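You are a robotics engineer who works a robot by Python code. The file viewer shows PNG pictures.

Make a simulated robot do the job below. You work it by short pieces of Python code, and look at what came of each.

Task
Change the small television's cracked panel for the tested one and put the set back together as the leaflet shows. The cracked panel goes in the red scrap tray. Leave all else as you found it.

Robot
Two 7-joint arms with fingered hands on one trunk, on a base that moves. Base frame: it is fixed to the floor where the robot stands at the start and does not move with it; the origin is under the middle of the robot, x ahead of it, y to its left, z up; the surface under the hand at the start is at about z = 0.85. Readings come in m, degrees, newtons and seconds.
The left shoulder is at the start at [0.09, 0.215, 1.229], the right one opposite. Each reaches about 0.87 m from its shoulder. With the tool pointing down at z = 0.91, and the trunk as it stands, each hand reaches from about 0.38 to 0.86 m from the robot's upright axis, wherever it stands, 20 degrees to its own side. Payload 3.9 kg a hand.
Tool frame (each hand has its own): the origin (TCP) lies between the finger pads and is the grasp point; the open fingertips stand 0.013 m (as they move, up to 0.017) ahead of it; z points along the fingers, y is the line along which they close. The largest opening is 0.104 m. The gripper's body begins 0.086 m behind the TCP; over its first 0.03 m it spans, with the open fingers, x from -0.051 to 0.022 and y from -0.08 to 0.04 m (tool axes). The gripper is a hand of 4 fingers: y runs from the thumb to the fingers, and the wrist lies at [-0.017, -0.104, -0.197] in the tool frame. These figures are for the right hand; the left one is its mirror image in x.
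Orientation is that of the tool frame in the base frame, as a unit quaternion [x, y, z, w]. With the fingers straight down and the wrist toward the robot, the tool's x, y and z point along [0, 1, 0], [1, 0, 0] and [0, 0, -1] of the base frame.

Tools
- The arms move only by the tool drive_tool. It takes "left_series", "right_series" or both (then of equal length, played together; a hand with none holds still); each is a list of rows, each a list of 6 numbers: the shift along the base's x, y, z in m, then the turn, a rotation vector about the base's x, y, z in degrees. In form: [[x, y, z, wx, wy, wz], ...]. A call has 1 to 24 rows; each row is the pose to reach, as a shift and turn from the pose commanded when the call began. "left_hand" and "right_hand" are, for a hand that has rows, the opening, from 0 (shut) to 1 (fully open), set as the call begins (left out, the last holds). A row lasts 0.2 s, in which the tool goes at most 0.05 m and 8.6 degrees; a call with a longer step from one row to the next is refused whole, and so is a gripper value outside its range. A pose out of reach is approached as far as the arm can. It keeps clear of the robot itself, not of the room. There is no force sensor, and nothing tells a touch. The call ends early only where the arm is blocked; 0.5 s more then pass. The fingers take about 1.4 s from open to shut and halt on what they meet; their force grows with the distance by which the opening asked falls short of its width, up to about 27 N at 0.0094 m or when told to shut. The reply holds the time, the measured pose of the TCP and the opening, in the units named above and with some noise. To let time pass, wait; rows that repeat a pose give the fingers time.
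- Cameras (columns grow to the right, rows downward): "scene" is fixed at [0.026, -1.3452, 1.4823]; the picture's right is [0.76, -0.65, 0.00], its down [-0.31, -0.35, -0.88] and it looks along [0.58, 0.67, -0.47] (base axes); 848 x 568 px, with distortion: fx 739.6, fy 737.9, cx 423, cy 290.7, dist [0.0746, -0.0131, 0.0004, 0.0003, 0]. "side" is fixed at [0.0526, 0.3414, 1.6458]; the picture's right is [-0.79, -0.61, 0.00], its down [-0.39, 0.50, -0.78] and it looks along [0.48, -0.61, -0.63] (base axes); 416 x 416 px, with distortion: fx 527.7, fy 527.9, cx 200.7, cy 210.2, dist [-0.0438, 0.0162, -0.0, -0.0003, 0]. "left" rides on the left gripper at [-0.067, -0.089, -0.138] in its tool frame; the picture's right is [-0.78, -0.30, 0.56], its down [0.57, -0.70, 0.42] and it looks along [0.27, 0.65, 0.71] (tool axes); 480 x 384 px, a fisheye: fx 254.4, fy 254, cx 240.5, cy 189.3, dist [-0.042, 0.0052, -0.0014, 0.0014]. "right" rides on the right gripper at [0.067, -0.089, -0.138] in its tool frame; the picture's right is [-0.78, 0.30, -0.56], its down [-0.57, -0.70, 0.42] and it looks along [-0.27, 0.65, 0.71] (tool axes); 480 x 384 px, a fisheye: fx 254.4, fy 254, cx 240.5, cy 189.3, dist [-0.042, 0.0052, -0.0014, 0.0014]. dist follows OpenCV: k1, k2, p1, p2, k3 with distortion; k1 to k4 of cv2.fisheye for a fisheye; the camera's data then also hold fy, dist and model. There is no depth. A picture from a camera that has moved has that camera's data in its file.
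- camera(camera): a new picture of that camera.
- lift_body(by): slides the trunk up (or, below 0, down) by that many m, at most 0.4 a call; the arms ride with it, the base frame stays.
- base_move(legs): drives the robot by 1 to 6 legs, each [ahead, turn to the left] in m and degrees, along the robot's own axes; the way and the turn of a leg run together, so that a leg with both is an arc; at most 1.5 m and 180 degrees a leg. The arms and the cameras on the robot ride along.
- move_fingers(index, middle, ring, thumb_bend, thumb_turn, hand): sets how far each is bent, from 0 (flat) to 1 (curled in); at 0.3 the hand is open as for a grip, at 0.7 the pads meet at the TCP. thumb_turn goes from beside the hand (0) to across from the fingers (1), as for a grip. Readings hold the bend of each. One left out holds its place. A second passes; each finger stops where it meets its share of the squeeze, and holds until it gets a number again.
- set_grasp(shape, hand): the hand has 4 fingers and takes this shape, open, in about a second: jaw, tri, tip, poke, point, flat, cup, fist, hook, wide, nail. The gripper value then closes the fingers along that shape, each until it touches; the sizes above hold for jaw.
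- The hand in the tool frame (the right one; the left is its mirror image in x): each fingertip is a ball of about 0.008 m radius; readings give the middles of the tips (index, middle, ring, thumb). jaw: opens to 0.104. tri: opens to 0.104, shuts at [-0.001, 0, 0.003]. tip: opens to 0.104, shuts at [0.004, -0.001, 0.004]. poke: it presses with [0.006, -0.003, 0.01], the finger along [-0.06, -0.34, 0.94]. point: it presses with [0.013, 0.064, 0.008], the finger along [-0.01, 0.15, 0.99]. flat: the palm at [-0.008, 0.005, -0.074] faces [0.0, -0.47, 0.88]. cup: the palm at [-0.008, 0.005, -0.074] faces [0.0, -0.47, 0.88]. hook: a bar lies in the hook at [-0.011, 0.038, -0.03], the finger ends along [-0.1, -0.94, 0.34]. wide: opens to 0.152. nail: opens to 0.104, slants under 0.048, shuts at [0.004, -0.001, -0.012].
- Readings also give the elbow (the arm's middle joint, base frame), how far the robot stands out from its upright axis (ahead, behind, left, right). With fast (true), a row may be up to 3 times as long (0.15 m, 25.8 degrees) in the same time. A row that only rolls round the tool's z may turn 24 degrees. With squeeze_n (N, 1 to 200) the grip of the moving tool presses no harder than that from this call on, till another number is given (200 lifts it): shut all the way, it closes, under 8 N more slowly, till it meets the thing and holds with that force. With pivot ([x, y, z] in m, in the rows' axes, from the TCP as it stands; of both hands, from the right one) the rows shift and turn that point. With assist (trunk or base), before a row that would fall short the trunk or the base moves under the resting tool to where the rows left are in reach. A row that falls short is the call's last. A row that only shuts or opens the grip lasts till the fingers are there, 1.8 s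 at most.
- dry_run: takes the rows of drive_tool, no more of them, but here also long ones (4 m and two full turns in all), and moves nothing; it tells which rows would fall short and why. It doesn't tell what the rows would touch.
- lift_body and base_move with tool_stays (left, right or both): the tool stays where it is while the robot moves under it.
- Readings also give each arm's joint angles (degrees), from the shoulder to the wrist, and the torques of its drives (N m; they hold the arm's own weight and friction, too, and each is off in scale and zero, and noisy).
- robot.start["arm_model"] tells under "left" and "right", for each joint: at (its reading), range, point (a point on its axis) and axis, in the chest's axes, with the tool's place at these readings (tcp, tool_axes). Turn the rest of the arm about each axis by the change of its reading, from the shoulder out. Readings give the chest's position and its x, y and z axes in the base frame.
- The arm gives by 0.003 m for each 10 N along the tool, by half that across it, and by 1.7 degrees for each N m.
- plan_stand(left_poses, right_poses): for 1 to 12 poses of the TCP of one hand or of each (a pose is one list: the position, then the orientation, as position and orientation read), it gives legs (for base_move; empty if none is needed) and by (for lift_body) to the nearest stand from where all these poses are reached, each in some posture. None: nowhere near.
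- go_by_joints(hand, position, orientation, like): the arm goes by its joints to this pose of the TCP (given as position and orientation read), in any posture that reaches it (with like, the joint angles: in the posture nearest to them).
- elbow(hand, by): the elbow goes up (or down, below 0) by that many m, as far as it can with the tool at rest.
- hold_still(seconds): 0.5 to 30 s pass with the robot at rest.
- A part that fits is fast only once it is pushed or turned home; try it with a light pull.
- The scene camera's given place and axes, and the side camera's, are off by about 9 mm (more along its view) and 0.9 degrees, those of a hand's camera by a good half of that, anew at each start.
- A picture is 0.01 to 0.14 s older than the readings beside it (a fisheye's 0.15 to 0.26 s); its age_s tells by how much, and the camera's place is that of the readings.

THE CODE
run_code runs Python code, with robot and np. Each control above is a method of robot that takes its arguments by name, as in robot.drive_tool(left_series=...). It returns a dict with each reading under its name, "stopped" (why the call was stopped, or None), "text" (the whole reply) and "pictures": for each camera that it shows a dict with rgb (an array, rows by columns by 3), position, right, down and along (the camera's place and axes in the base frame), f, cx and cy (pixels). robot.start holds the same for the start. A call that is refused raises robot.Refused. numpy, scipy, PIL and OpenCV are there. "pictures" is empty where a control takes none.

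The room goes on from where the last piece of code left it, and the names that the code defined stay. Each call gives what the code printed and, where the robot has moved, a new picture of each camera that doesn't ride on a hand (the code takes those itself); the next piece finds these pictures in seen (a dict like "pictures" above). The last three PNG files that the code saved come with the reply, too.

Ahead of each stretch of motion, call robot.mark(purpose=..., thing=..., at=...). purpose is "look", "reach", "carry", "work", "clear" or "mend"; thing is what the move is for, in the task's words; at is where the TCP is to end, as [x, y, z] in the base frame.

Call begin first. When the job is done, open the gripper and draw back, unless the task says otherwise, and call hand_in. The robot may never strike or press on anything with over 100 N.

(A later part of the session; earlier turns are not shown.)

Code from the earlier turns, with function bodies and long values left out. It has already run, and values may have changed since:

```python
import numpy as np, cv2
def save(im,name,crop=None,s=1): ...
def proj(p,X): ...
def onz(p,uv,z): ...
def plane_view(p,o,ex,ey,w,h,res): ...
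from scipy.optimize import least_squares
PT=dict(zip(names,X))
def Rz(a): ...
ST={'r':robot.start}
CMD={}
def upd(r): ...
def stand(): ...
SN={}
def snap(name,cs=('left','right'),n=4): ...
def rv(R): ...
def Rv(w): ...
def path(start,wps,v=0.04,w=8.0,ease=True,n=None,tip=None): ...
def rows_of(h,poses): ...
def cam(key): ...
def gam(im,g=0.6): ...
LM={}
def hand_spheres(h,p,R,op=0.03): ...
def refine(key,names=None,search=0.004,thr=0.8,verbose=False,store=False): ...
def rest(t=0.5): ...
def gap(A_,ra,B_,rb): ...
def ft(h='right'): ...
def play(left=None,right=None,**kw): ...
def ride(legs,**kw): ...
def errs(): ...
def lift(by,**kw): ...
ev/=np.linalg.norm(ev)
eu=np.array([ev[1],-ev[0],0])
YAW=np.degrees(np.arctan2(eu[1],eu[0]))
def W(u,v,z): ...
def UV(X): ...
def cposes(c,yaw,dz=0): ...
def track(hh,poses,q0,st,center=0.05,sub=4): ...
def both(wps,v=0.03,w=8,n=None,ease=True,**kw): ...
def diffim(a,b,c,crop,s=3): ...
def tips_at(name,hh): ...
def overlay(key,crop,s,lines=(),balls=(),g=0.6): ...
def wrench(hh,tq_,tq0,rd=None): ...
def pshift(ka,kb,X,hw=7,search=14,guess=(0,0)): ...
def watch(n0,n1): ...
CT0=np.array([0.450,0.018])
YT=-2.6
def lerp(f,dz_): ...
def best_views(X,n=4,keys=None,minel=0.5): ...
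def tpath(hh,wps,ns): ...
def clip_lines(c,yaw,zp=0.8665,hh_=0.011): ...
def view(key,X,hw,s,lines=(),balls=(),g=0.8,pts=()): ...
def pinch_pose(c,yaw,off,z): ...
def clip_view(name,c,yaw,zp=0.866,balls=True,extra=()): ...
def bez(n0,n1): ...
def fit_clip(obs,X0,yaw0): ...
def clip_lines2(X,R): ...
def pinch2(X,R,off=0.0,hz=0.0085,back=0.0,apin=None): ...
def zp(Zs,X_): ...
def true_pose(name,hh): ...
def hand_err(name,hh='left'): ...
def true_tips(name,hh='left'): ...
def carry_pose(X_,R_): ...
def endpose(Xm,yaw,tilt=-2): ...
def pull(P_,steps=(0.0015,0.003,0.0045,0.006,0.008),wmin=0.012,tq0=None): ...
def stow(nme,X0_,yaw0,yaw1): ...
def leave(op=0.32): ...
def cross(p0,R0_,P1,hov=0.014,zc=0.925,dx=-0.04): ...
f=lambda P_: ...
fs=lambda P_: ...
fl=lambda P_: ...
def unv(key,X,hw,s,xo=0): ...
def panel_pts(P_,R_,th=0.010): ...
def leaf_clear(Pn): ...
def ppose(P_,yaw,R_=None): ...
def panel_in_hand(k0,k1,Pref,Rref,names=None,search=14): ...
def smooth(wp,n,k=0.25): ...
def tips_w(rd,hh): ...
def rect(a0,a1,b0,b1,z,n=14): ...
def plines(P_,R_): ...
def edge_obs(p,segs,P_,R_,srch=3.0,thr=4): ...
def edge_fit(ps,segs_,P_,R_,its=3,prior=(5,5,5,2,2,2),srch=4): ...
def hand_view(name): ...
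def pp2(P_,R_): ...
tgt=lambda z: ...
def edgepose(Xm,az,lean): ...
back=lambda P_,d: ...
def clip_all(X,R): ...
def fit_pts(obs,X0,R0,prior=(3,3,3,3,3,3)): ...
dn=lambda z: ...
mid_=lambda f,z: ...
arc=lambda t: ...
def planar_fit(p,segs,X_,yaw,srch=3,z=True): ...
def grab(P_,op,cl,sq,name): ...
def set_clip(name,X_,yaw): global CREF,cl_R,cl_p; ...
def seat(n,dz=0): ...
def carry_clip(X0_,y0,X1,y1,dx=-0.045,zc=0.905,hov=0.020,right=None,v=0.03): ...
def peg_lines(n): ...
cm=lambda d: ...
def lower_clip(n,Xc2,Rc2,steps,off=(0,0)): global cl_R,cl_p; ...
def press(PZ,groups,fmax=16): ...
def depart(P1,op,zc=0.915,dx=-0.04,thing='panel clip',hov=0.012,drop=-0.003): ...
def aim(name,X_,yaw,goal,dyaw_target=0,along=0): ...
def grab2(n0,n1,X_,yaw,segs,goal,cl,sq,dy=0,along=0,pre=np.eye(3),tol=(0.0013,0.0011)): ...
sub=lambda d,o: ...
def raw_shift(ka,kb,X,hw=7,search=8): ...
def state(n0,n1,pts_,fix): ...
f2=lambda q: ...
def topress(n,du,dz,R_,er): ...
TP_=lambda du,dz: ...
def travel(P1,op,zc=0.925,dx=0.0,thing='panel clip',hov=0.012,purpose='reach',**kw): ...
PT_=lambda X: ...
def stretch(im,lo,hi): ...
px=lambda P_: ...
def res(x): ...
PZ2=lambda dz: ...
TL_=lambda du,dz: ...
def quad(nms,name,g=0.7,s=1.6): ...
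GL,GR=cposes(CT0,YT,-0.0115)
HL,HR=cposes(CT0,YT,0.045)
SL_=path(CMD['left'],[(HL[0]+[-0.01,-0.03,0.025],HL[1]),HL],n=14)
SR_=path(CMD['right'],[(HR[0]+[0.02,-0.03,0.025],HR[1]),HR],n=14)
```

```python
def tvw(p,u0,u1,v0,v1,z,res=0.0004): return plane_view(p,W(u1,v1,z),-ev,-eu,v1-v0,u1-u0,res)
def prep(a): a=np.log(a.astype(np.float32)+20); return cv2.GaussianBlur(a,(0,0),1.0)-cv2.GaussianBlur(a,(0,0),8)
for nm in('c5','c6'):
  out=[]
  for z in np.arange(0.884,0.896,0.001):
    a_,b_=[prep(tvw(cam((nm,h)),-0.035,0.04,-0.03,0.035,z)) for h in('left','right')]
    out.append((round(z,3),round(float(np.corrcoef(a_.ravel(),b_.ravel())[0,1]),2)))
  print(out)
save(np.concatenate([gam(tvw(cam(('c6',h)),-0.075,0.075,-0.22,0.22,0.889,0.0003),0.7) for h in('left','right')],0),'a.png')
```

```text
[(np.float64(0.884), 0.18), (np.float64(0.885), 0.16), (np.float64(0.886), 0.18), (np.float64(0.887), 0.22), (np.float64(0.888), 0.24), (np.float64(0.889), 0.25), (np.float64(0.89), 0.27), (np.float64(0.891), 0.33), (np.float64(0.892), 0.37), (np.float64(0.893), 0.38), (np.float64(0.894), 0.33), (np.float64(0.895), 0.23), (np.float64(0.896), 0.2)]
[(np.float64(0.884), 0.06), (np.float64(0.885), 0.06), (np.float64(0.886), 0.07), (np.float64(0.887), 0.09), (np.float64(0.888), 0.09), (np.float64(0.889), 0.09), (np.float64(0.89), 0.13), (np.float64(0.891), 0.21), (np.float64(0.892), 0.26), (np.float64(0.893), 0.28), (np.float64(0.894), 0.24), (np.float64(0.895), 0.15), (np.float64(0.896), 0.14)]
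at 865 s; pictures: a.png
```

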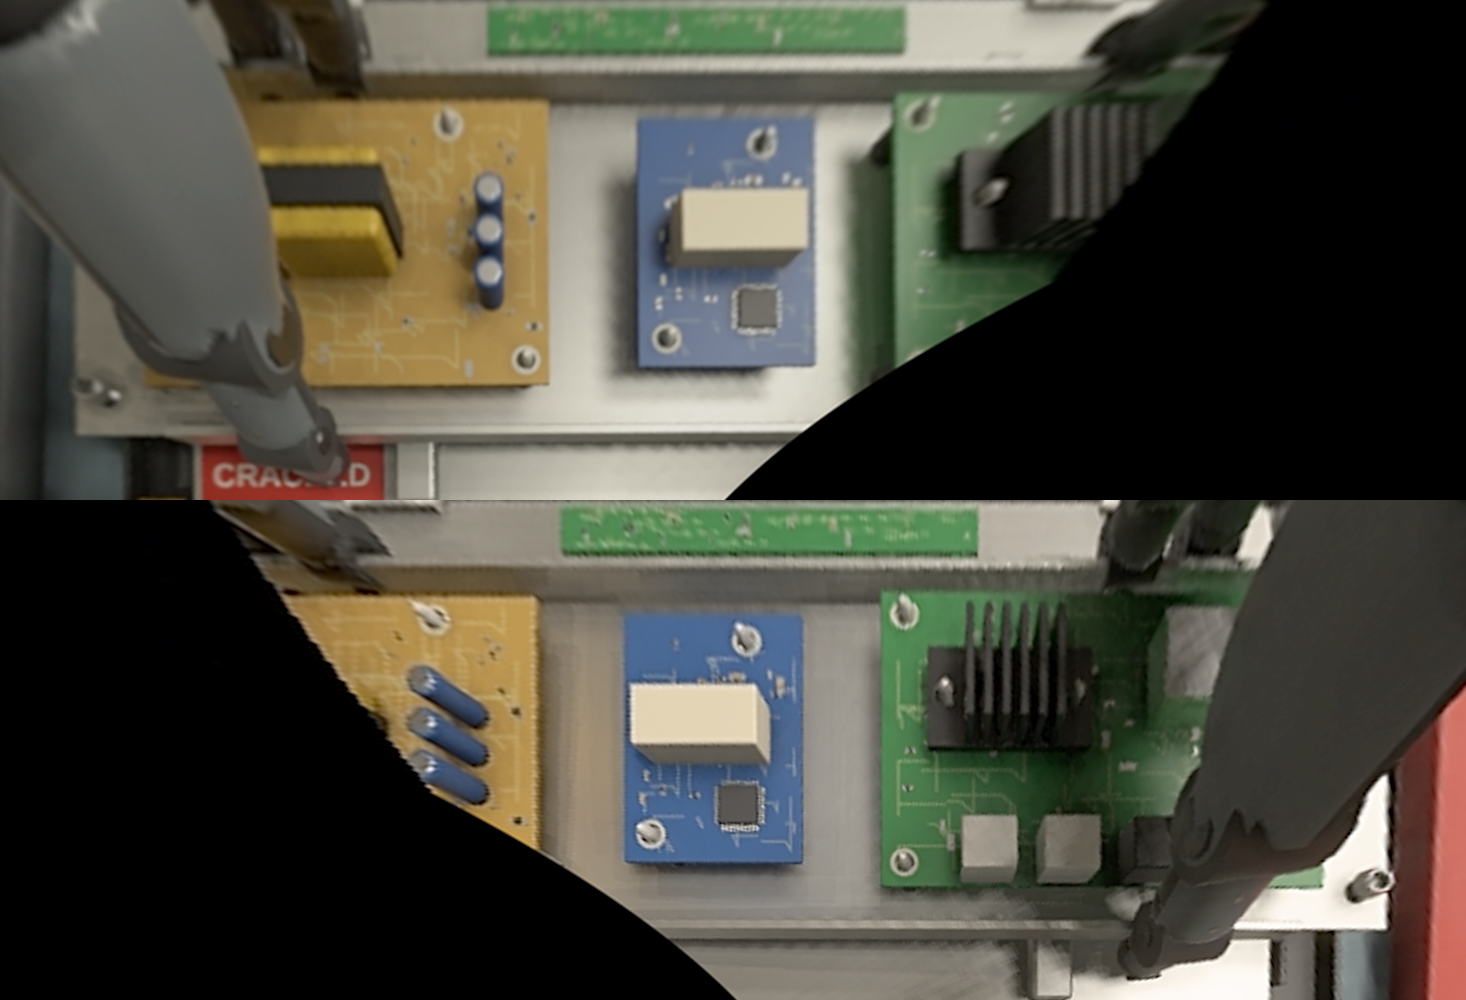

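```python
ZB=0.8927
FL=[(548,102),(548,384),(447,123),(526,358),(360,355),(510,155),(530,215),(638,120),(815,120),(638,366),(815,366),(763,142),(666,338),(756,308),(893,95),(920,114),(410,322),(470,368)]
FR=[(538,597),(435,617),(495,650),(517,712),(625,615),(802,615),(625,862),(802,862),(746,638),(650,833),(739,805),(882,592),(882,886),(904,612),(904,862),(915,770),(1128,767),(1000,785),(950,835)]
CHF={}
for h,F_,o_ in(('left',FL,0),('right',FR,500)):
    pr=cam(('c6',h)); CHF[h]=[onz(pr,proj(pr,W(0.075-(b_-o_)*0.0003,0.22-a_*0.0003,0.889)),ZB)[0] for a_,b_ in F_]
CREFP={h:cam(('c6',h)) for h in('left','right')}
def xcam(p,R_,t_):
    q=dict(p); q['position']=R_@p['position']+t_
    for k_ in('right','down','along'): q[k_]=R_@p[k_]
    return q
def pmatch(p,pr,X,ex,ey,size,search,thr=0.7):
    res=size/40
    def pv(p_,sz): n=int(round(sz/res))|1; return plane_view(p_,X-(n//2)*res*(ex+ey),ex,ey,(n+.5)*res,(n+.5)*res,res).astype(np.float32)
    def pp(a): a=np.log(a+20); a=cv2.GaussianBlur(a,(0,0),1.0); return a-a.mean((0,1))
    uv=proj(p,X)[0]; hh,ww=p['rgb'].shape[:2]
    if not(8<uv[0]<ww-8 and 8<uv[1]<hh-8): return None
    C_=cv2.matchTemplate(pp(pv(p,size+2*search)),pp(pv(pr,size)),cv2.TM_CCOEFF_NORMED); j,i=np.unravel_index(C_.argmax(),C_.shape)
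    if C_[j,i]<thr or not(0<i<C_.shape[1]-1 and 0<j<C_.shape[0]-1): return None
    di=0.5*(C_[j,i-1]-C_[j,i+1])/(C_[j,i-1]-2*C_[j,i]+C_[j,i+1]); dj=0.5*(C_[j-1,i]-C_[j+1,i])/(C_[j-1,i]-2*C_[j,i]+C_[j+1,i])
    return proj(p,X+res*((i+di-C_.shape[1]//2)*ex+(j+dj-C_.shape[0]//2)*ey))[0]
CS=W(0,0,0.878)+0.0005*eu+0.0006*ev
def chassis_pose(ps,c_,R_,search=0.006,prior=(10,10,10,3,3,3),vb=True):
    """ps: {hand: camera}; c_,R_: place of the chassis' underside middle and its turn from the seated pose"""
    x=np.zeros(6); f_=lambda x:(c_+x[:3]*1e-3,Rv(x[3:])@R_)
    for it in range(2):
        cc,RR=f_(x); ob=[]
        for h,p in ps.items():
            q=xcam(p,RR.T,CS-RR.T@cc)
            for X in CHF[h]:
                m=pmatch(q,CREFP[h],X,-ev,-eu,0.012,search if it==0 else 0.002)
                if m is not None: ob.append((p,X,m))
        def res(x):
            cc,RR=f_(x); return np.r_[np.concatenate([(proj(p,cc+RR@(X-CS))[0]-m)/0.2 for p,X,m in ob]),x/np.array(prior)]
        s=least_squares(res,x,loss='cauchy'); x=s.x
    cc,RR=f_(x)
    if vb: print(list(ps),len(ob),'at',np.round(cc,4),'turn',np.round(rv(RR),2),'med',round(float(np.median(np.abs(s.fun[:-6]))*0.2),2))
    return cc,RR
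def rel_to_ref(nm,h,c_,R_,**kw):
    """hand's offset from its reference grip (c6), by its own camera"""
    p=cam((nm,h)); cc,RR=chassis_pose({h:p},c_,R_,**kw); pt,Rt=true_pose(nm,h); p6,R6=true_pose('c6',h)
    d=RR.T@(pt-cc)-(p6-CS); w=rv(RR.T@Rt@R6.T); print('   ',nm,h,'hand - reference grip',np.round(d*1e3,1),np.round(w,2)); return d,w,cc,RR
c_t=np.array([CT0[0],CT0[1],0.865]); R_t=Rz(YT-YAW)
for nm,dz_ in(('c9',0.012),('c11',0),('g1',0)):
    for h in('left','right'): o_=rel_to_ref(nm,h,c_t+[0,0,dz_],R_t)
```

```text
['left'] 18 at [0.4446 0.0217 0.8808] turn [-0.41 -0.22 -1.47] med 0.09
    c9 left hand - reference grip [ 0.9 -0.8 -1.4] [-0.06  0.12  0.35]
['right'] 19 at [0.4452 0.0199 0.8794] turn [-0.32 -0.4  -1.07] med 0.06
    c9 right hand - reference grip [0.3 0.5 1.2] [0.27 0.26 0.01]
['left'] 3 at [0.4561 0.021  0.8627] turn [ 0.08 -1.74 -0.2 ] med 0.01
    c11 left hand - reference grip [-10.9  -0.4   3. ] [-0.11  1.28 -0.66]
Traceback (most recent call last):
  File "code279", line 45, in <module>
    for h in('left','right'): o_=rel_to_ref(nm,h,c_t+[0,0,dz_],R_t)
                                 ~~~~~~~~~~^^^^^^^^^^^^^^^^^^^^^^^^
  File "code279", line 41, in rel_to_ref
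    p=cam((nm,h)); cc,RR=chassis_pose({h:p},c_,R_,**kw); pt,Rt=true_pose(nm,h); p6,R6=true_pose('c6',h)
                         ~~~~~~~~~~~~^^^^^^^^^^^^^^^^^^
  File "code279", line 35, in chassis_pose
    s=least_squares(res,x,loss='cauchy'); x=s.x
  File "code279", line 34, in res
    cc,RR=f_(x); return np.r_[np.concatenate([(proj(p,cc+RR@(X-CS))[0]-m)/0.2 for p,X,m in ob]),x/np.array(prior)]
                              ~~~~~~~~~~~~~~^^^^^^^^^^^^^^^^^^^^^^^^^^^^^^^^^^^^^^^^^^^^^^^^^^^
ValueError: need at least one array to concatenate
at 865 s; pictures: none, as the robot has not moved
```

```python
c_t=np.array([0.444,0.021,0.8665]); R_t=Rz(-1.2)
for h in('left','right'): refine(('g1',h),verbose=True)
RES={}
for nm,dz_ in(('c8',None),('c11',0),('g1',0)):
    for h in('left','right'): RES[nm,h]=rel_to_ref(nm,h,c_t+[0,0,dz_] if dz_ is not None else CS+[0,0,0.017],R_t if dz_ is not None else np.eye(3),search=0.007)
for h in('left','right'): print(h,np.round(hand_err('g1',h)*1e3,1), np.round(true_pose('c6',h)[0]-CS,4))
```

```text
('g1', 'left') few 0
('g1', 'right') 21 [-0.1  0.9 -1.4] [-0.03 -0.14 -0.14] med 0.3
['left'] 18 at [ 0.5687 -0.4112  0.8956] turn [-0.04 -0.37 -0.36] med 0.06
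    c8 left hand - reference grip [-0.9  1.4  0.8] [-0.18  0.17 -0.07]
['right'] 19 at [ 0.566  -0.4108  0.8973] turn [ 0.12 -0.21  0.13] med 0.04
    c8 right hand - reference grip [ 2.5 -0.1  1.7] [-0.13  0.26 -0.02]
['left'] 18 at [0.4408 0.0221 0.8658] turn [-0.12 -0.02 -1.58] med 0.08
    c11 left hand - reference grip [ 1.3 -1.1  0.3] [ 0.11 -0.43  0.72]
['right'] 19 at [0.4426 0.0201 0.8663] turn [-0.08  0.33 -0.81] med 0.06
    c11 right hand - reference grip [ 0.2 -0.2  3. ] [-0.14 -0.14 -0.2 ]
['left'] 14 at [0.4448 0.0195 0.8666] turn [-0.18 -0.03 -1.51] med 0.1
    g1 left hand - reference grip [ 2.2  0.6 56.7] [-0.13 -0.56  0.33]
['right'] 15 at [0.4444 0.0207 0.8653] turn [-0.08  0.4  -0.88] med 0.07
    g1 right hand - reference grip [ 0.  -0.5 58.4] [-0.03 -0.4  -0.12]
left [ 1.9  0.5 -0.2] [ 0.0074  0.1294 -0.0016]
right [-0.6  1.7 -3.1] [ 0.0007 -0.1314 -0.0055]
at 865 s; pictures: none, as the robot has not moved
```

```python
GL=(CMD['left'][0]+[-0.0015,-0.0006,-0.0565],CMD['left'][1]); GR=(CMD['right'][0]+[0,0.0005,-0.0570],CMD['right'][1])
robot.mark(purpose='reach',thing='chassis',at=[float(v) for v in GL[0]])
for h in('left','right'): upd(robot.move_fingers(hand=h,ring=0.12))
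TQ0={h:ST['r'][h+'_joint torques'] for h in CMD}
both([(GL,GR)],n=6); rest(); errs(); ft('left'); ft('right')
snap('g2',cs=('left','right','scene'),n=4)
for h in('left','right'):
    RES['g2',h]=rel_to_ref('g2',h,np.array([0.4446,0.02,0.866]),R_t); print(wrench(h,ST['r'][h+'_joint torques'],TQ0[h]))
quad(['c5','g2'],'a.png')
```

```text
left [0.4545 0.1495 0.8642] w 0.1219 q [-15.3, 44.7, -19.3, 109.1, 28.0, -40.9, 12.2]  err mm [ 0.1  1.2 -0.8] deg [0.   0.   0.01]
right [ 0.4439 -0.1125  0.8644] w 0.1227 q [5.8, 5.7, -68.0, 89.9, -29.8, -83.6, 87.3]  err mm [-0.2 -0.1 -0.1] deg [0.   0.   0.09]
t 868.4 stand [ 0.0799 -0.2584 12.2628  1.3617]
left err [-0.1  1.  -0.6] rot [0. 0. 0.] w 0.1219  right err [-0.2 -0.1  0.3] rot [ 0.2 -0.   0. ] w 0.1227  
[[-12.6, 68.0, -2.4], [11.2, 68.8, -1.0], [36.9, 83.2, -12.1], [-1.1, -68.7, -4.0]] [0.26, 0.25, 0.12, 0.0, 0.97] 0.1219
[[13.0, 67.6, -1.7], [-11.5, 68.4, -0.7], [-37.5, 84.9, -11.0], [0.7, -69.0, -4.3]] [0.25, 0.25, 0.12, 0.0, 0.97] 0.1227
['left'] 18 at [0.4436 0.0205 0.8667] turn [-0.25  0.   -1.3 ] med 0.04
    g2 left hand - reference grip [ 0.3 -0.4 -0.2] [ 0.03 -0.36  0.22]
[-0.8 -1.   0.9]
['right'] 19 at [0.4434 0.0192 0.8677] turn [-0.04  0.3  -0.74] med 0.06
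    g2 right hand - reference grip [ 1.5 -0.2  2.6] [ 0.04 -0.25 -0.13]
[-0.5 -0.9  0.3]
at 869 s; pictures: scene, side, a.png
```

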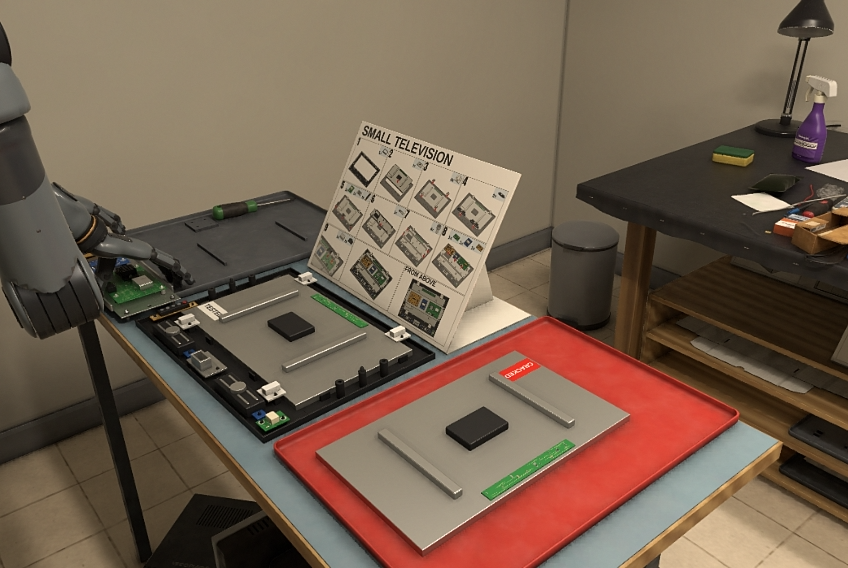

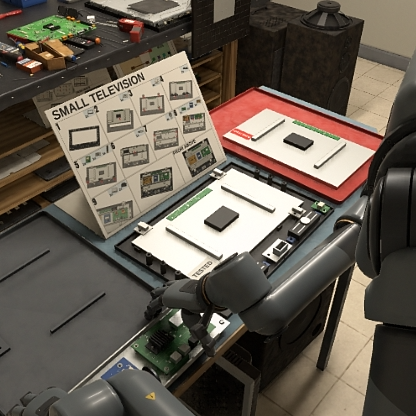

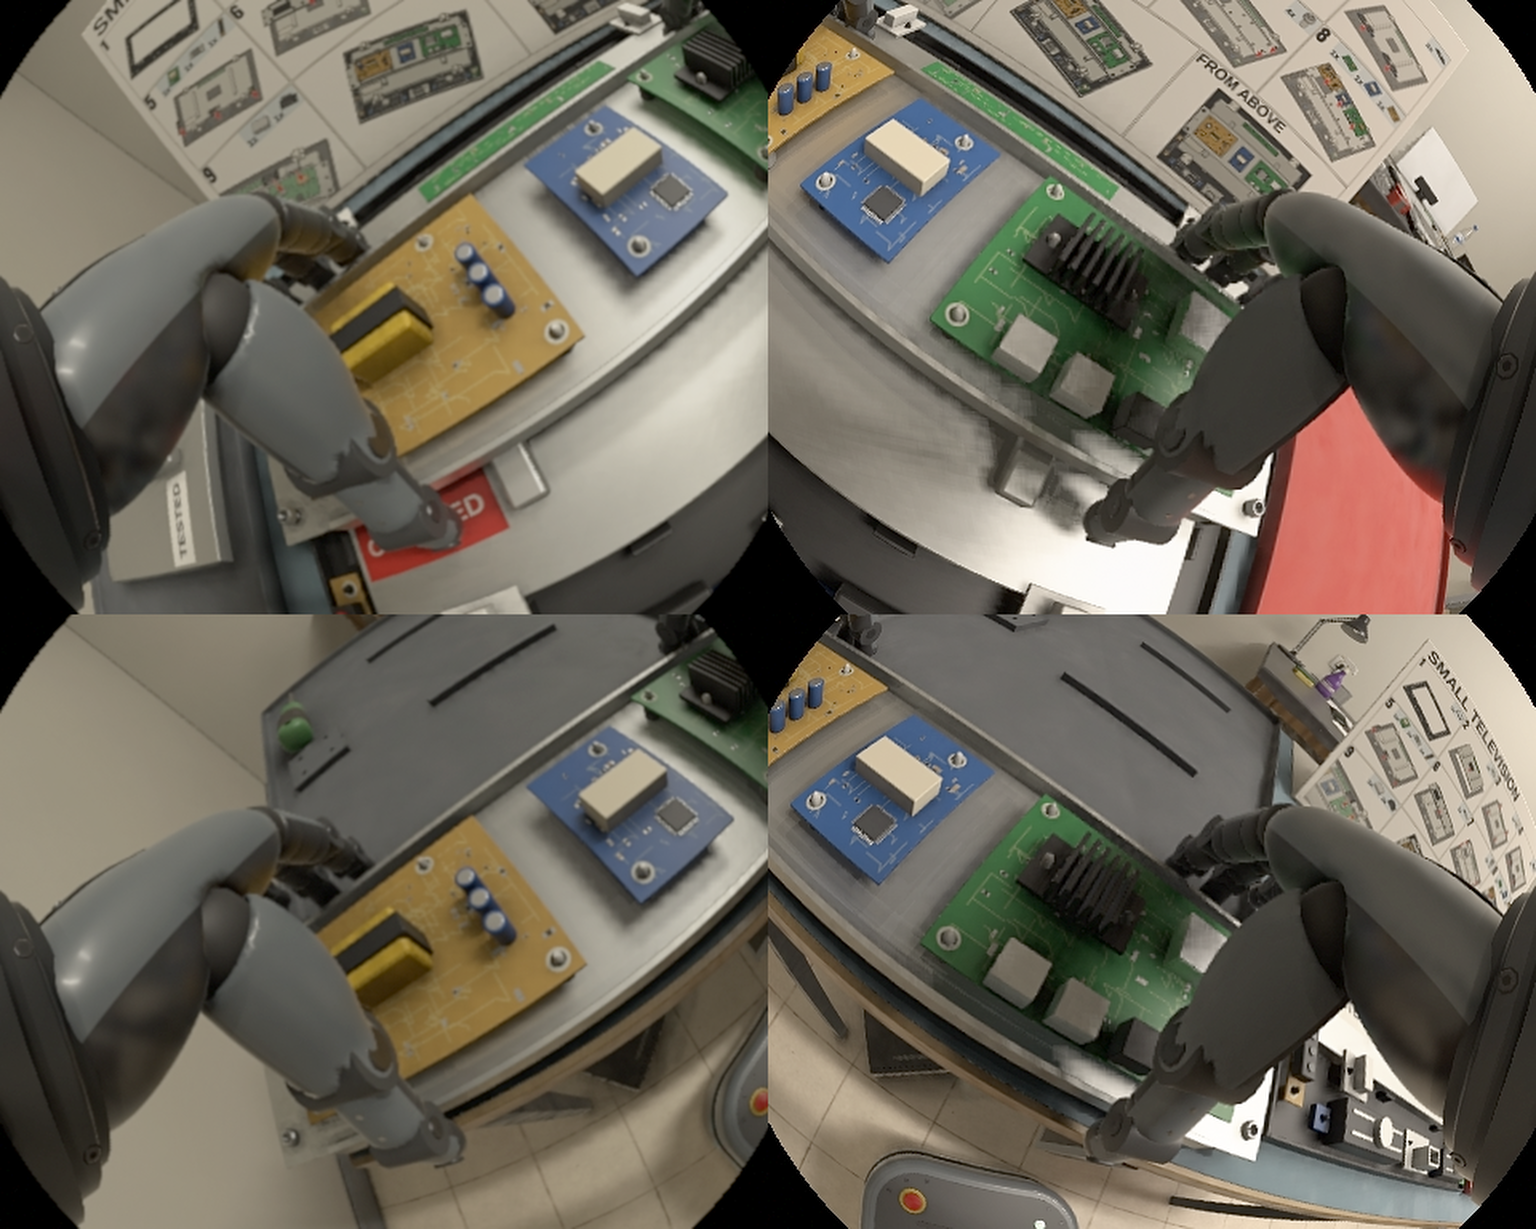

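```python
for nm in('c1','c2','c3','c5','c6','c8'):
    for h in('left','right'):
        if (nm,h) in SN:
            refine((nm,h),verbose=True) if nm not in('c6',) else None
            try: RES[nm,h]=rel_to_ref(nm,h,CS+[0,0,0.017 if nm=='c8' else 0],np.eye(3))
            except Exception as ex: print(nm,h,ex)
print(CS)
```

```text
('c1', 'left') 10 [ 0.8  0.9 -0.1] [ 0.05  0.15 -0.06] med 0.13
['left'] 13 at [ 0.5692 -0.41    0.8787] turn [-0.02  0.53 -0.56] med 0.09
    c1 left hand - reference grip [-4.9  3.  64.1] [-0.15 -0.9   0.71]
('c1', 'right') 9 [-0.9 -1.  -1.3] [-0.06 -0.04 -0.05] med 0.13
['right'] 15 at [ 0.5685 -0.411   0.8788] turn [-0.15  0.45 -0.17] med 0.08
    c1 right hand - reference grip [-4.8  2.2 62.8] [ 0.17 -0.36  0.21]
('c2', 'left') 5 [ 0.2  0.1 -0.9] [ 0.11  0.05 -0.03] med 0.07
['left'] 18 at [ 0.5694 -0.4105  0.8786] turn [-0.03  0.06 -0.44] med 0.07
    c2 left hand - reference grip [-5.2 -1.3  7. ] [ 0.   -0.45  0.14]
('c2', 'right') 6 [-1.  -0.5  0.3] [0.02 0.05 0.01] med 0.17
['right'] 19 at [ 0.5676 -0.4116  0.8796] turn [-0.08  0.26  0.04] med 0.08
    c2 right hand - reference grip [-4.8  3.5 11.1] [ 0.18 -0.08  0.07]
('c3', 'left') 5 [-0.2 -0.  -1. ] [ 0.18  0.08 -0.06] med 0.1
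['left'] 18 at [ 0.5697 -0.4104  0.8781] turn [-0.09 -0.11 -0.29] med 0.09
    c3 left hand - reference grip [-3.4 -2.9  9.2] [-0.11 -0.65 -0.04]
('c3', 'right') 6 [-0.7 -0.7  0.2] [-0.01  0.06  0.02] med 0.17
['right'] 19 at [ 0.5677 -0.4113  0.8799] turn [-0.11  0.31  0.18] med 0.14
    c3 right hand - reference grip [-3.2  4.3 12.1] [ 0.17 -0.29 -0.22]
('c5', 'left') 4 [ 0.6  0.2 -0.2] [ 0.05  0.01 -0.01] med 0.06
['left'] 18 at [ 0.5695 -0.4099  0.8786] turn [-0.06  0.11 -0.23] med 0.07
    c5 left hand - reference grip [-3.6  1.   0.1] [-0.2  -0.54 -0.05]
('c5', 'right') 5 [-0.1 -0.2 -0.7] [-0.02  0.05  0.01] med 0.07
['right'] 19 at [ 0.5687 -0.4113  0.8792] turn [-0.03  0.3   0.39] med 0.06
    c5 right hand - reference grip [-3.  -0.7  3.9] [ 0.09 -0.12 -0.28]
['left'] 18 at [ 0.5699 -0.4105  0.878 ] turn [0.01 0.01 0.  ] med 0.01
    c6 left hand - reference grip [ 0. -0. -0.] [-0.01 -0.01 -0.  ]
['right'] 19 at [ 0.5699 -0.4105  0.878 ] turn [-0.01  0.   -0.  ] med 0.01
    c6 right hand - reference grip [ 0.  0. -0.] [ 0.01 -0.    0.  ]
('c8', 'left') 5 [-0.2  0.5 -0. ] [ 0.17  0.01 -0.  ] med 0.06
['left'] 18 at [ 0.5685 -0.4103  0.8954] turn [ 0.13 -0.36 -0.36] med 0.06
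    c8 left hand - reference grip [-0.9  1.4  0.8] [-0.18  0.17 -0.07]
('c8', 'right') 7 [ 0.5 -0.5 -0.2] [-0.01  0.09  0.02] med 0.15
['right'] 19 at [ 0.5663 -0.4113  0.8969] turn [ 0.11 -0.11  0.14] med 0.04
    c8 right hand - reference grip [ 2.5 -0.1  1.7] [-0.13  0.25 -0.02]
[ 0.56989934 -0.41052144  0.878     ]
at 869 s; pictures: none, as the robot has not moved
```

```python
play(right=[(CMD['right'][0]+[-0.001,0,-0.0013],CMD['right'][1])],quiet=True)
for h in('left','right'): upd(robot.move_fingers(hand=h,index=.42,middle=.42,ring=.12,thumb_bend=.42))
rest(); errs(); ft('left'); ft('right')
snap('g3',cs=('left','right','scene'),n=4)
for h in('left','right'):
    RES['g3',h]=rel_to_ref('g3',h,np.array([0.4436,0.02,0.867]),R_t); print(wrench(h,ST['r'][h+'_joint torques'],TQ0[h]))
    print(np.round(np.array(SN['c6',h]['rd'][h+'_fingertips'])*1e3,1).tolist())
quad(['c6','g3'],'a.png')
```

```text
left err [-0.1 -0.5  0.8] rot [-0.  -0.3  0.2] w 0.1094  right err [ 0.5 -0.7  2.6] rot [ 0.2 -0.5  0. ] w 0.1095  
[[-12.6, 53.2, 1.5], [11.0, 52.9, 1.9], [36.9, 83.2, -12.1], [-1.5, -71.0, -4.5]] [0.36, 0.36, 0.12, 0.04, 0.96] 0.1094
[[12.5, 54.1, 2.3], [-11.1, 54.2, 1.5], [-37.5, 84.9, -11.0], [0.8, -68.8, -3.2]] [0.35, 0.35, 0.12, 0.04, 0.97] 0.1095
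['left'] 18 at [0.4406 0.0207 0.8664] turn [-0.21  0.05 -0.84] med 0.1
    g3 left hand - reference grip [ 4.4 -2.1  1.4] [-0.02 -0.73 -0.09]
[-0.5 -0.4 -1.7]
[[-11.6, 56.4, 1.1], [11.4, 49.6, 3.0], [37.6, 84.4, -10.8], [-0.6, -61.6, -0.1]]
['right'] 19 at [0.4423 0.0196 0.8661] turn [-0.03 -0.05 -0.4 ] med 0.07
    g3 right hand - reference grip [ 2.2 -1.   4.6] [ 0.08 -0.45 -0.56]
[-3.9 -0.4 -1.9]
[[11.6, 56.1, 2.0], [-10.4, 51.0, 2.7], [-37.0, 82.9, -11.2], [0.5, -61.5, -0.1]]
at 872 s; pictures: scene, side, a.png
```

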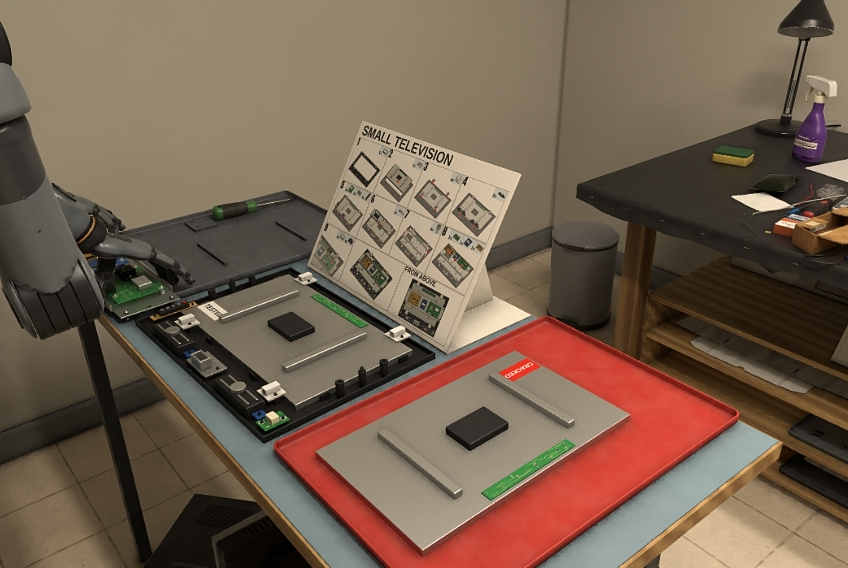

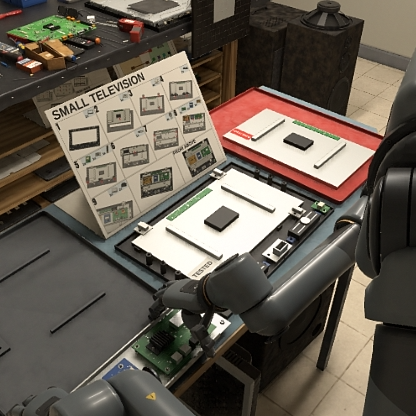

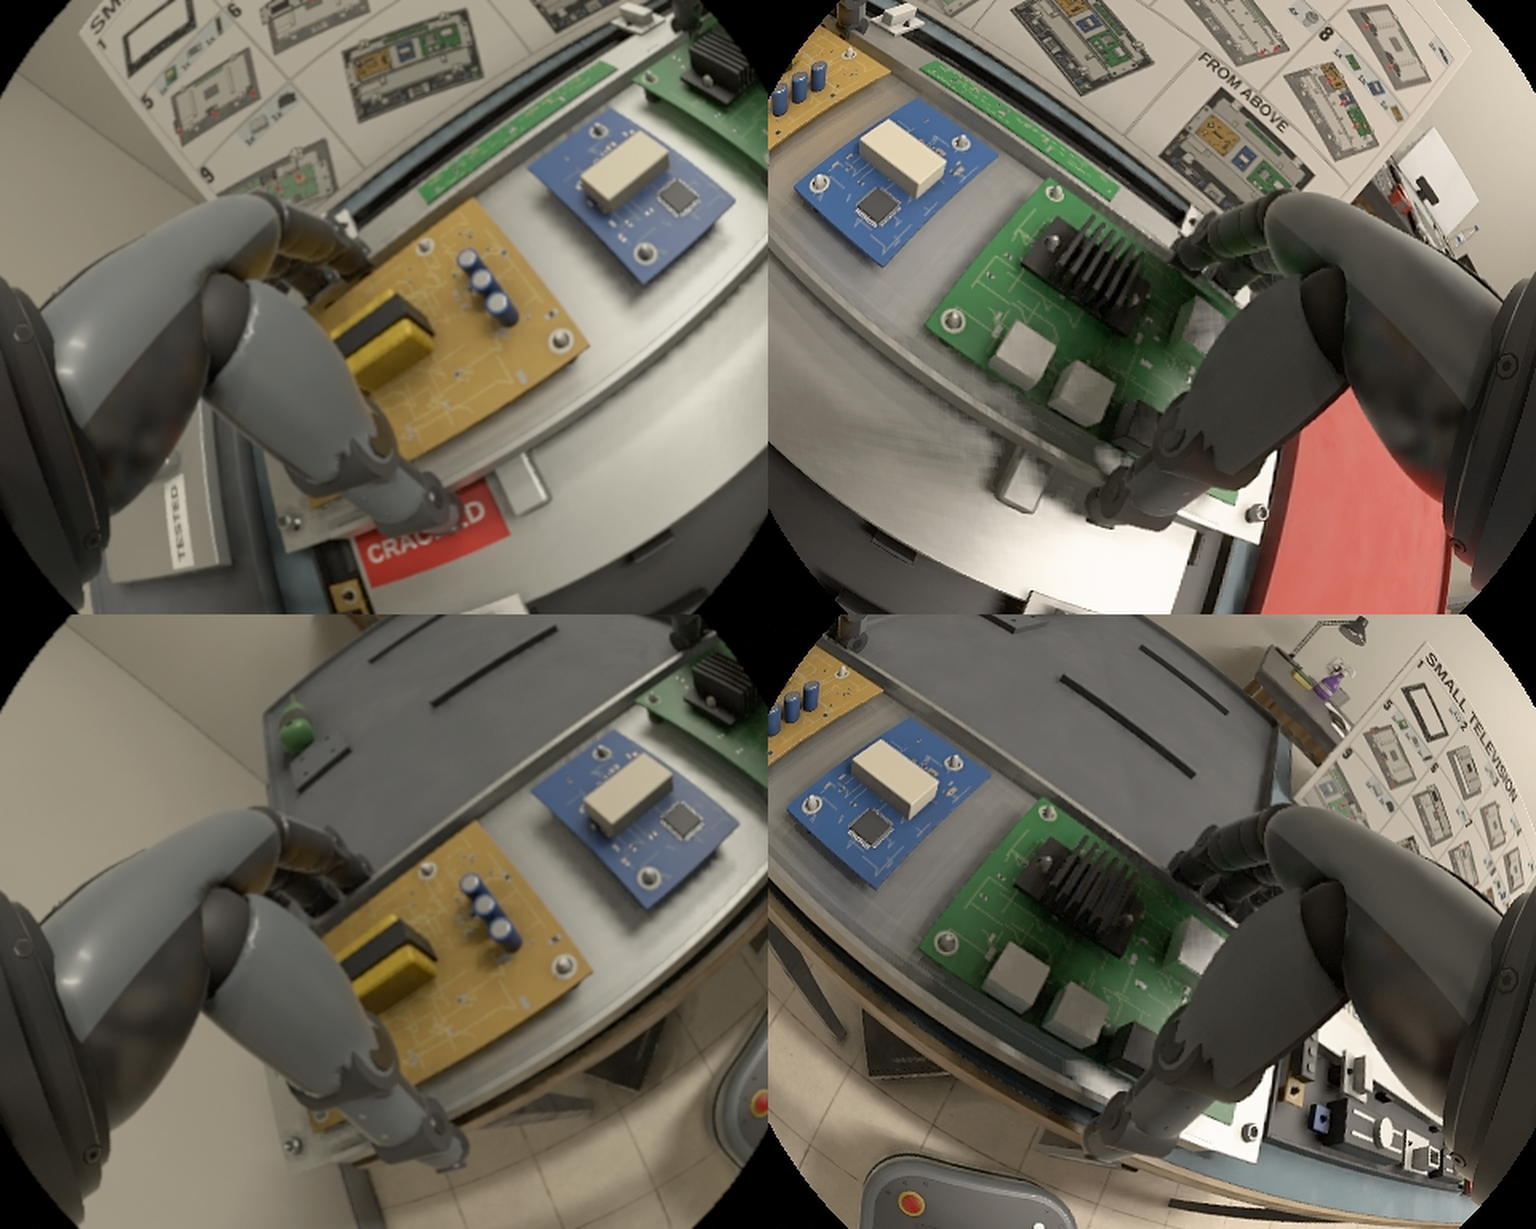

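```python
snap('g3',cs=('left','right','scene','side'),n=10)
ims=[]
for nm in('c6','g2','g3'):
    ims.append(np.concatenate([cv2.resize(gam(SN[nm,'left']['rgb'],0.55)[280:370,205:335],None,fx=4,fy=4,interpolation=cv2.INTER_CUBIC),cv2.resize(gam(SN[nm,'right']['rgb'],0.55)[280:370,150:280],None,fx=4,fy=4,interpolation=cv2.INTER_CUBIC)],1))
save(np.concatenate(ims,0),'a.png')
save(gam(SN['g3','scene']['rgb'],0.6),'b.png',crop=(60,230,220,340),s=8)
save(gam(SN['g3','side']['rgb'],0.6),'c.png',crop=(110,280,250,416),s=7)
```

```text
at 872 s; pictures: a.png, b.png, c.png
```

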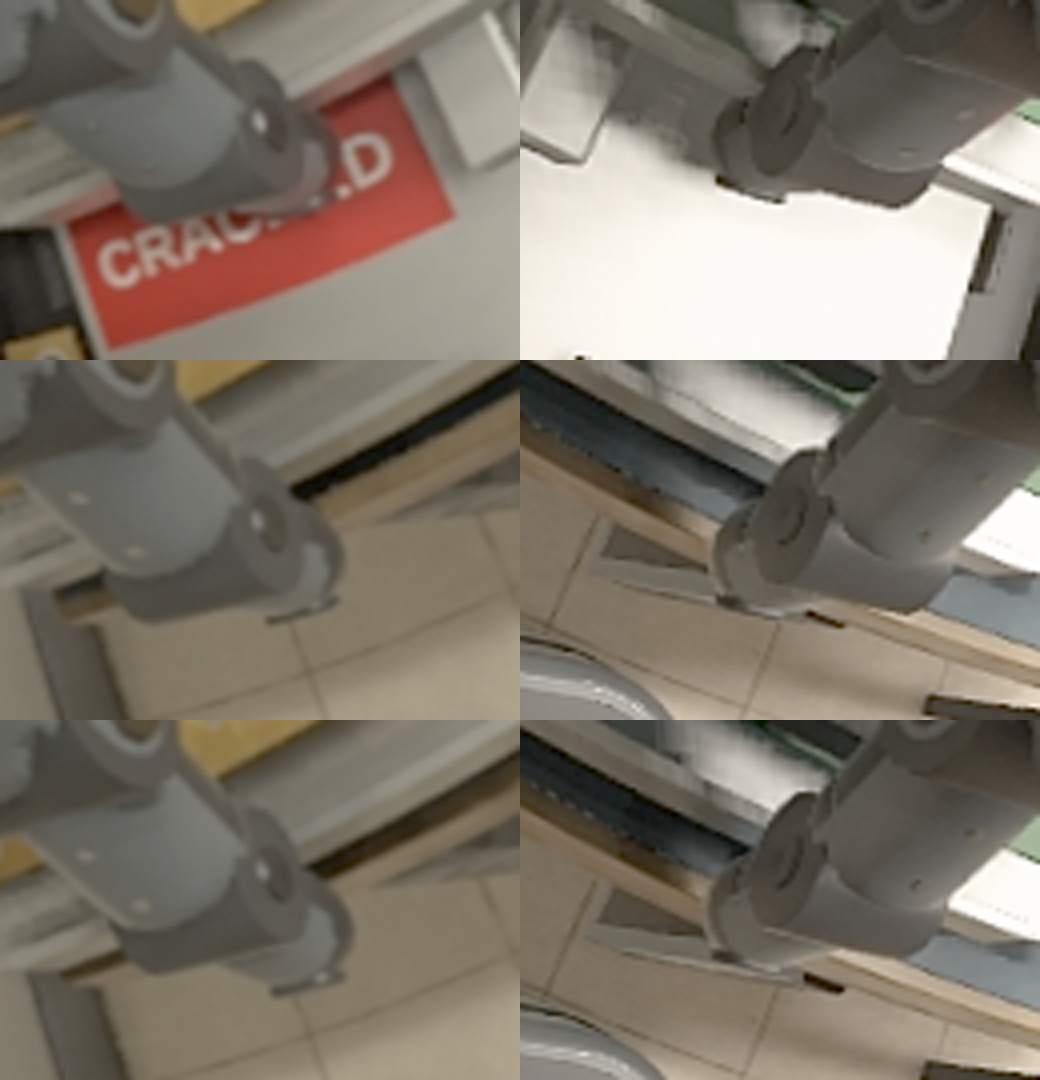

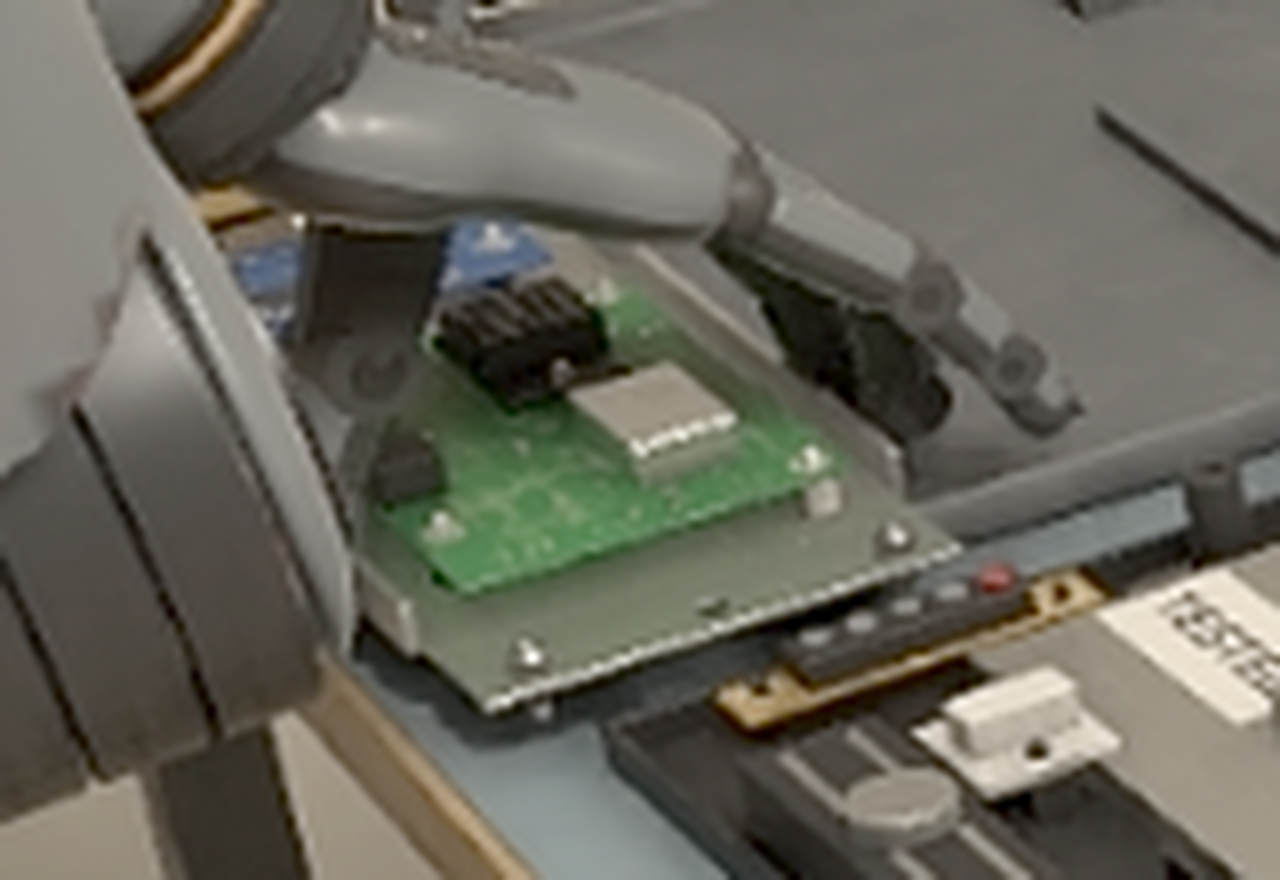

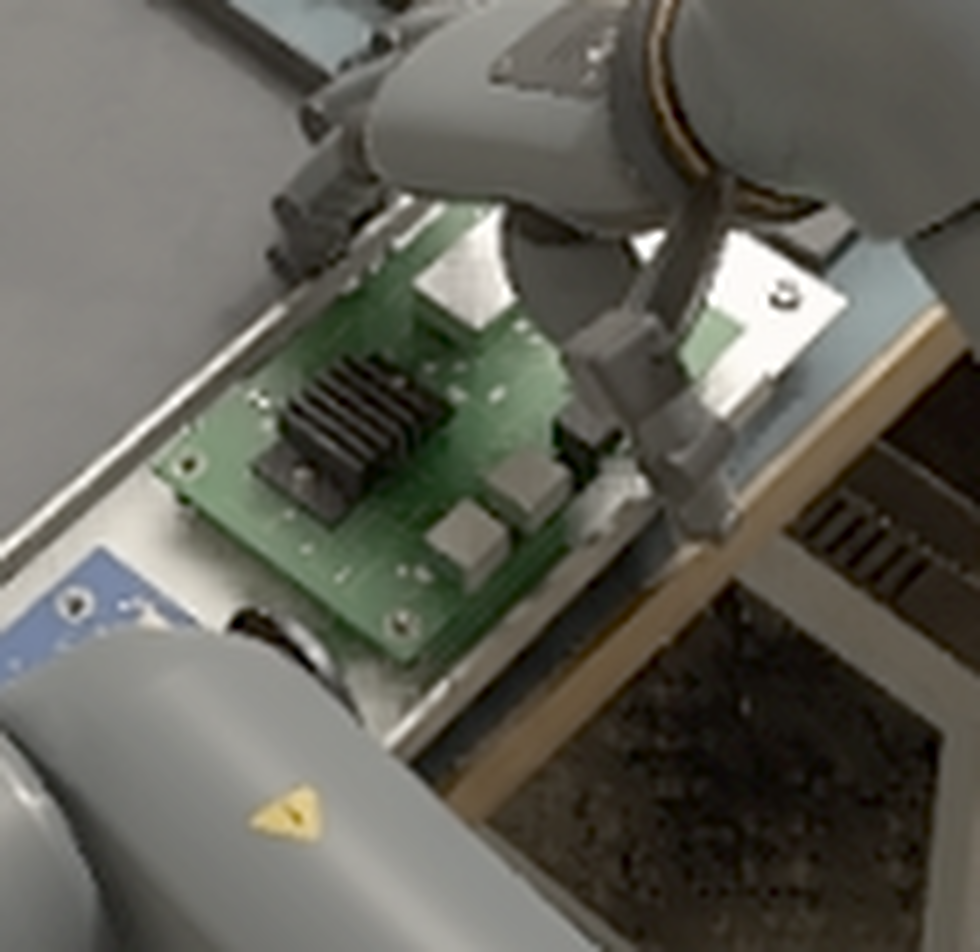

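```python
robot.mark(purpose='reach',thing='chassis',at=[float(v) for v in CMD['left'][0]+[-0.006,0,-0.0008]])
for h in('left','right'): upd(robot.move_fingers(hand=h,index=.27,middle=.27))
ft('left'); ft('right')
both([((CMD['left'][0]+[-0.0065,0.001,-0.0008],CMD['left'][1]),(CMD['right'][0]+[-0.0045,0.001,0.0],CMD['right'][1]))],n=2,quiet=True)
for h in('left','right'): upd(robot.move_fingers(hand=h,thumb_bend=.33))
rest(); errs(); ft('left'); ft('right')
snap('g4',cs=('left','right'),n=4)
for h in('left','right'):
    RES['g4',h]=rel_to_ref('g4',h,np.array([0.4416,0.02,0.866]),Rz(-0.7)); print(wrench(h,ST['r'][h+'_joint torques'],TQ0[h]))
quad(['c6','g4'],'a.png')
```

```text
[[-14.3, 70.6, -3.0], [11.0, 64.7, 2.2], [36.9, 83.2, -12.1], [-1.5, -71.0, -4.5]] [0.21, 0.27, 0.12, 0.1, 0.96] 0.1274
[[12.9, 63.6, -0.2], [-11.3, 63.7, 1.9], [-37.5, 84.9, -11.0], [0.8, -68.8, -3.2]] [0.28, 0.28, 0.12, 0.06, 0.96] 0.1194
left err [-0.3  0.4 -0.3] rot [-0.2 -0.1  0. ] w 0.1236  right err [-0.7  0.5  1.6] rot [ 0.3 -0.3  0.3] w 0.1191  
[[-14.1, 73.6, -5.1], [10.8, 64.0, 1.0], [36.9, 83.2, -12.1], [-1.1, -64.3, -0.5]] [0.19, 0.28, 0.12, 0.14, 0.97] 0.1236
[[14.2, 73.8, -4.5], [-10.8, 67.1, 1.7], [-37.5, 84.9, -11.0], [2.1, -58.9, 1.6]] [0.18, 0.26, 0.12, 0.35, 0.96] 0.1191
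['left'] 18 at [0.4455 0.023  0.866 ] turn [-0.14  0.31  0.2 ] med 0.12
    g4 left hand - reference grip [-4.9 -2.7 -0.2] [-0.32 -0.74 -1.28]
[ 0.8  0.4 -1.4]
['right'] 18 at [0.4447 0.0212 0.8672] turn [0.05 0.51 0.76] med 0.09
    g4 right hand - reference grip [-9.2 -0.6  3.2] [ 0.1  -0.79 -1.3 ]
[-3.5 -1.6 -2.9]
at 879 s; pictures: scene, side, a.png
```

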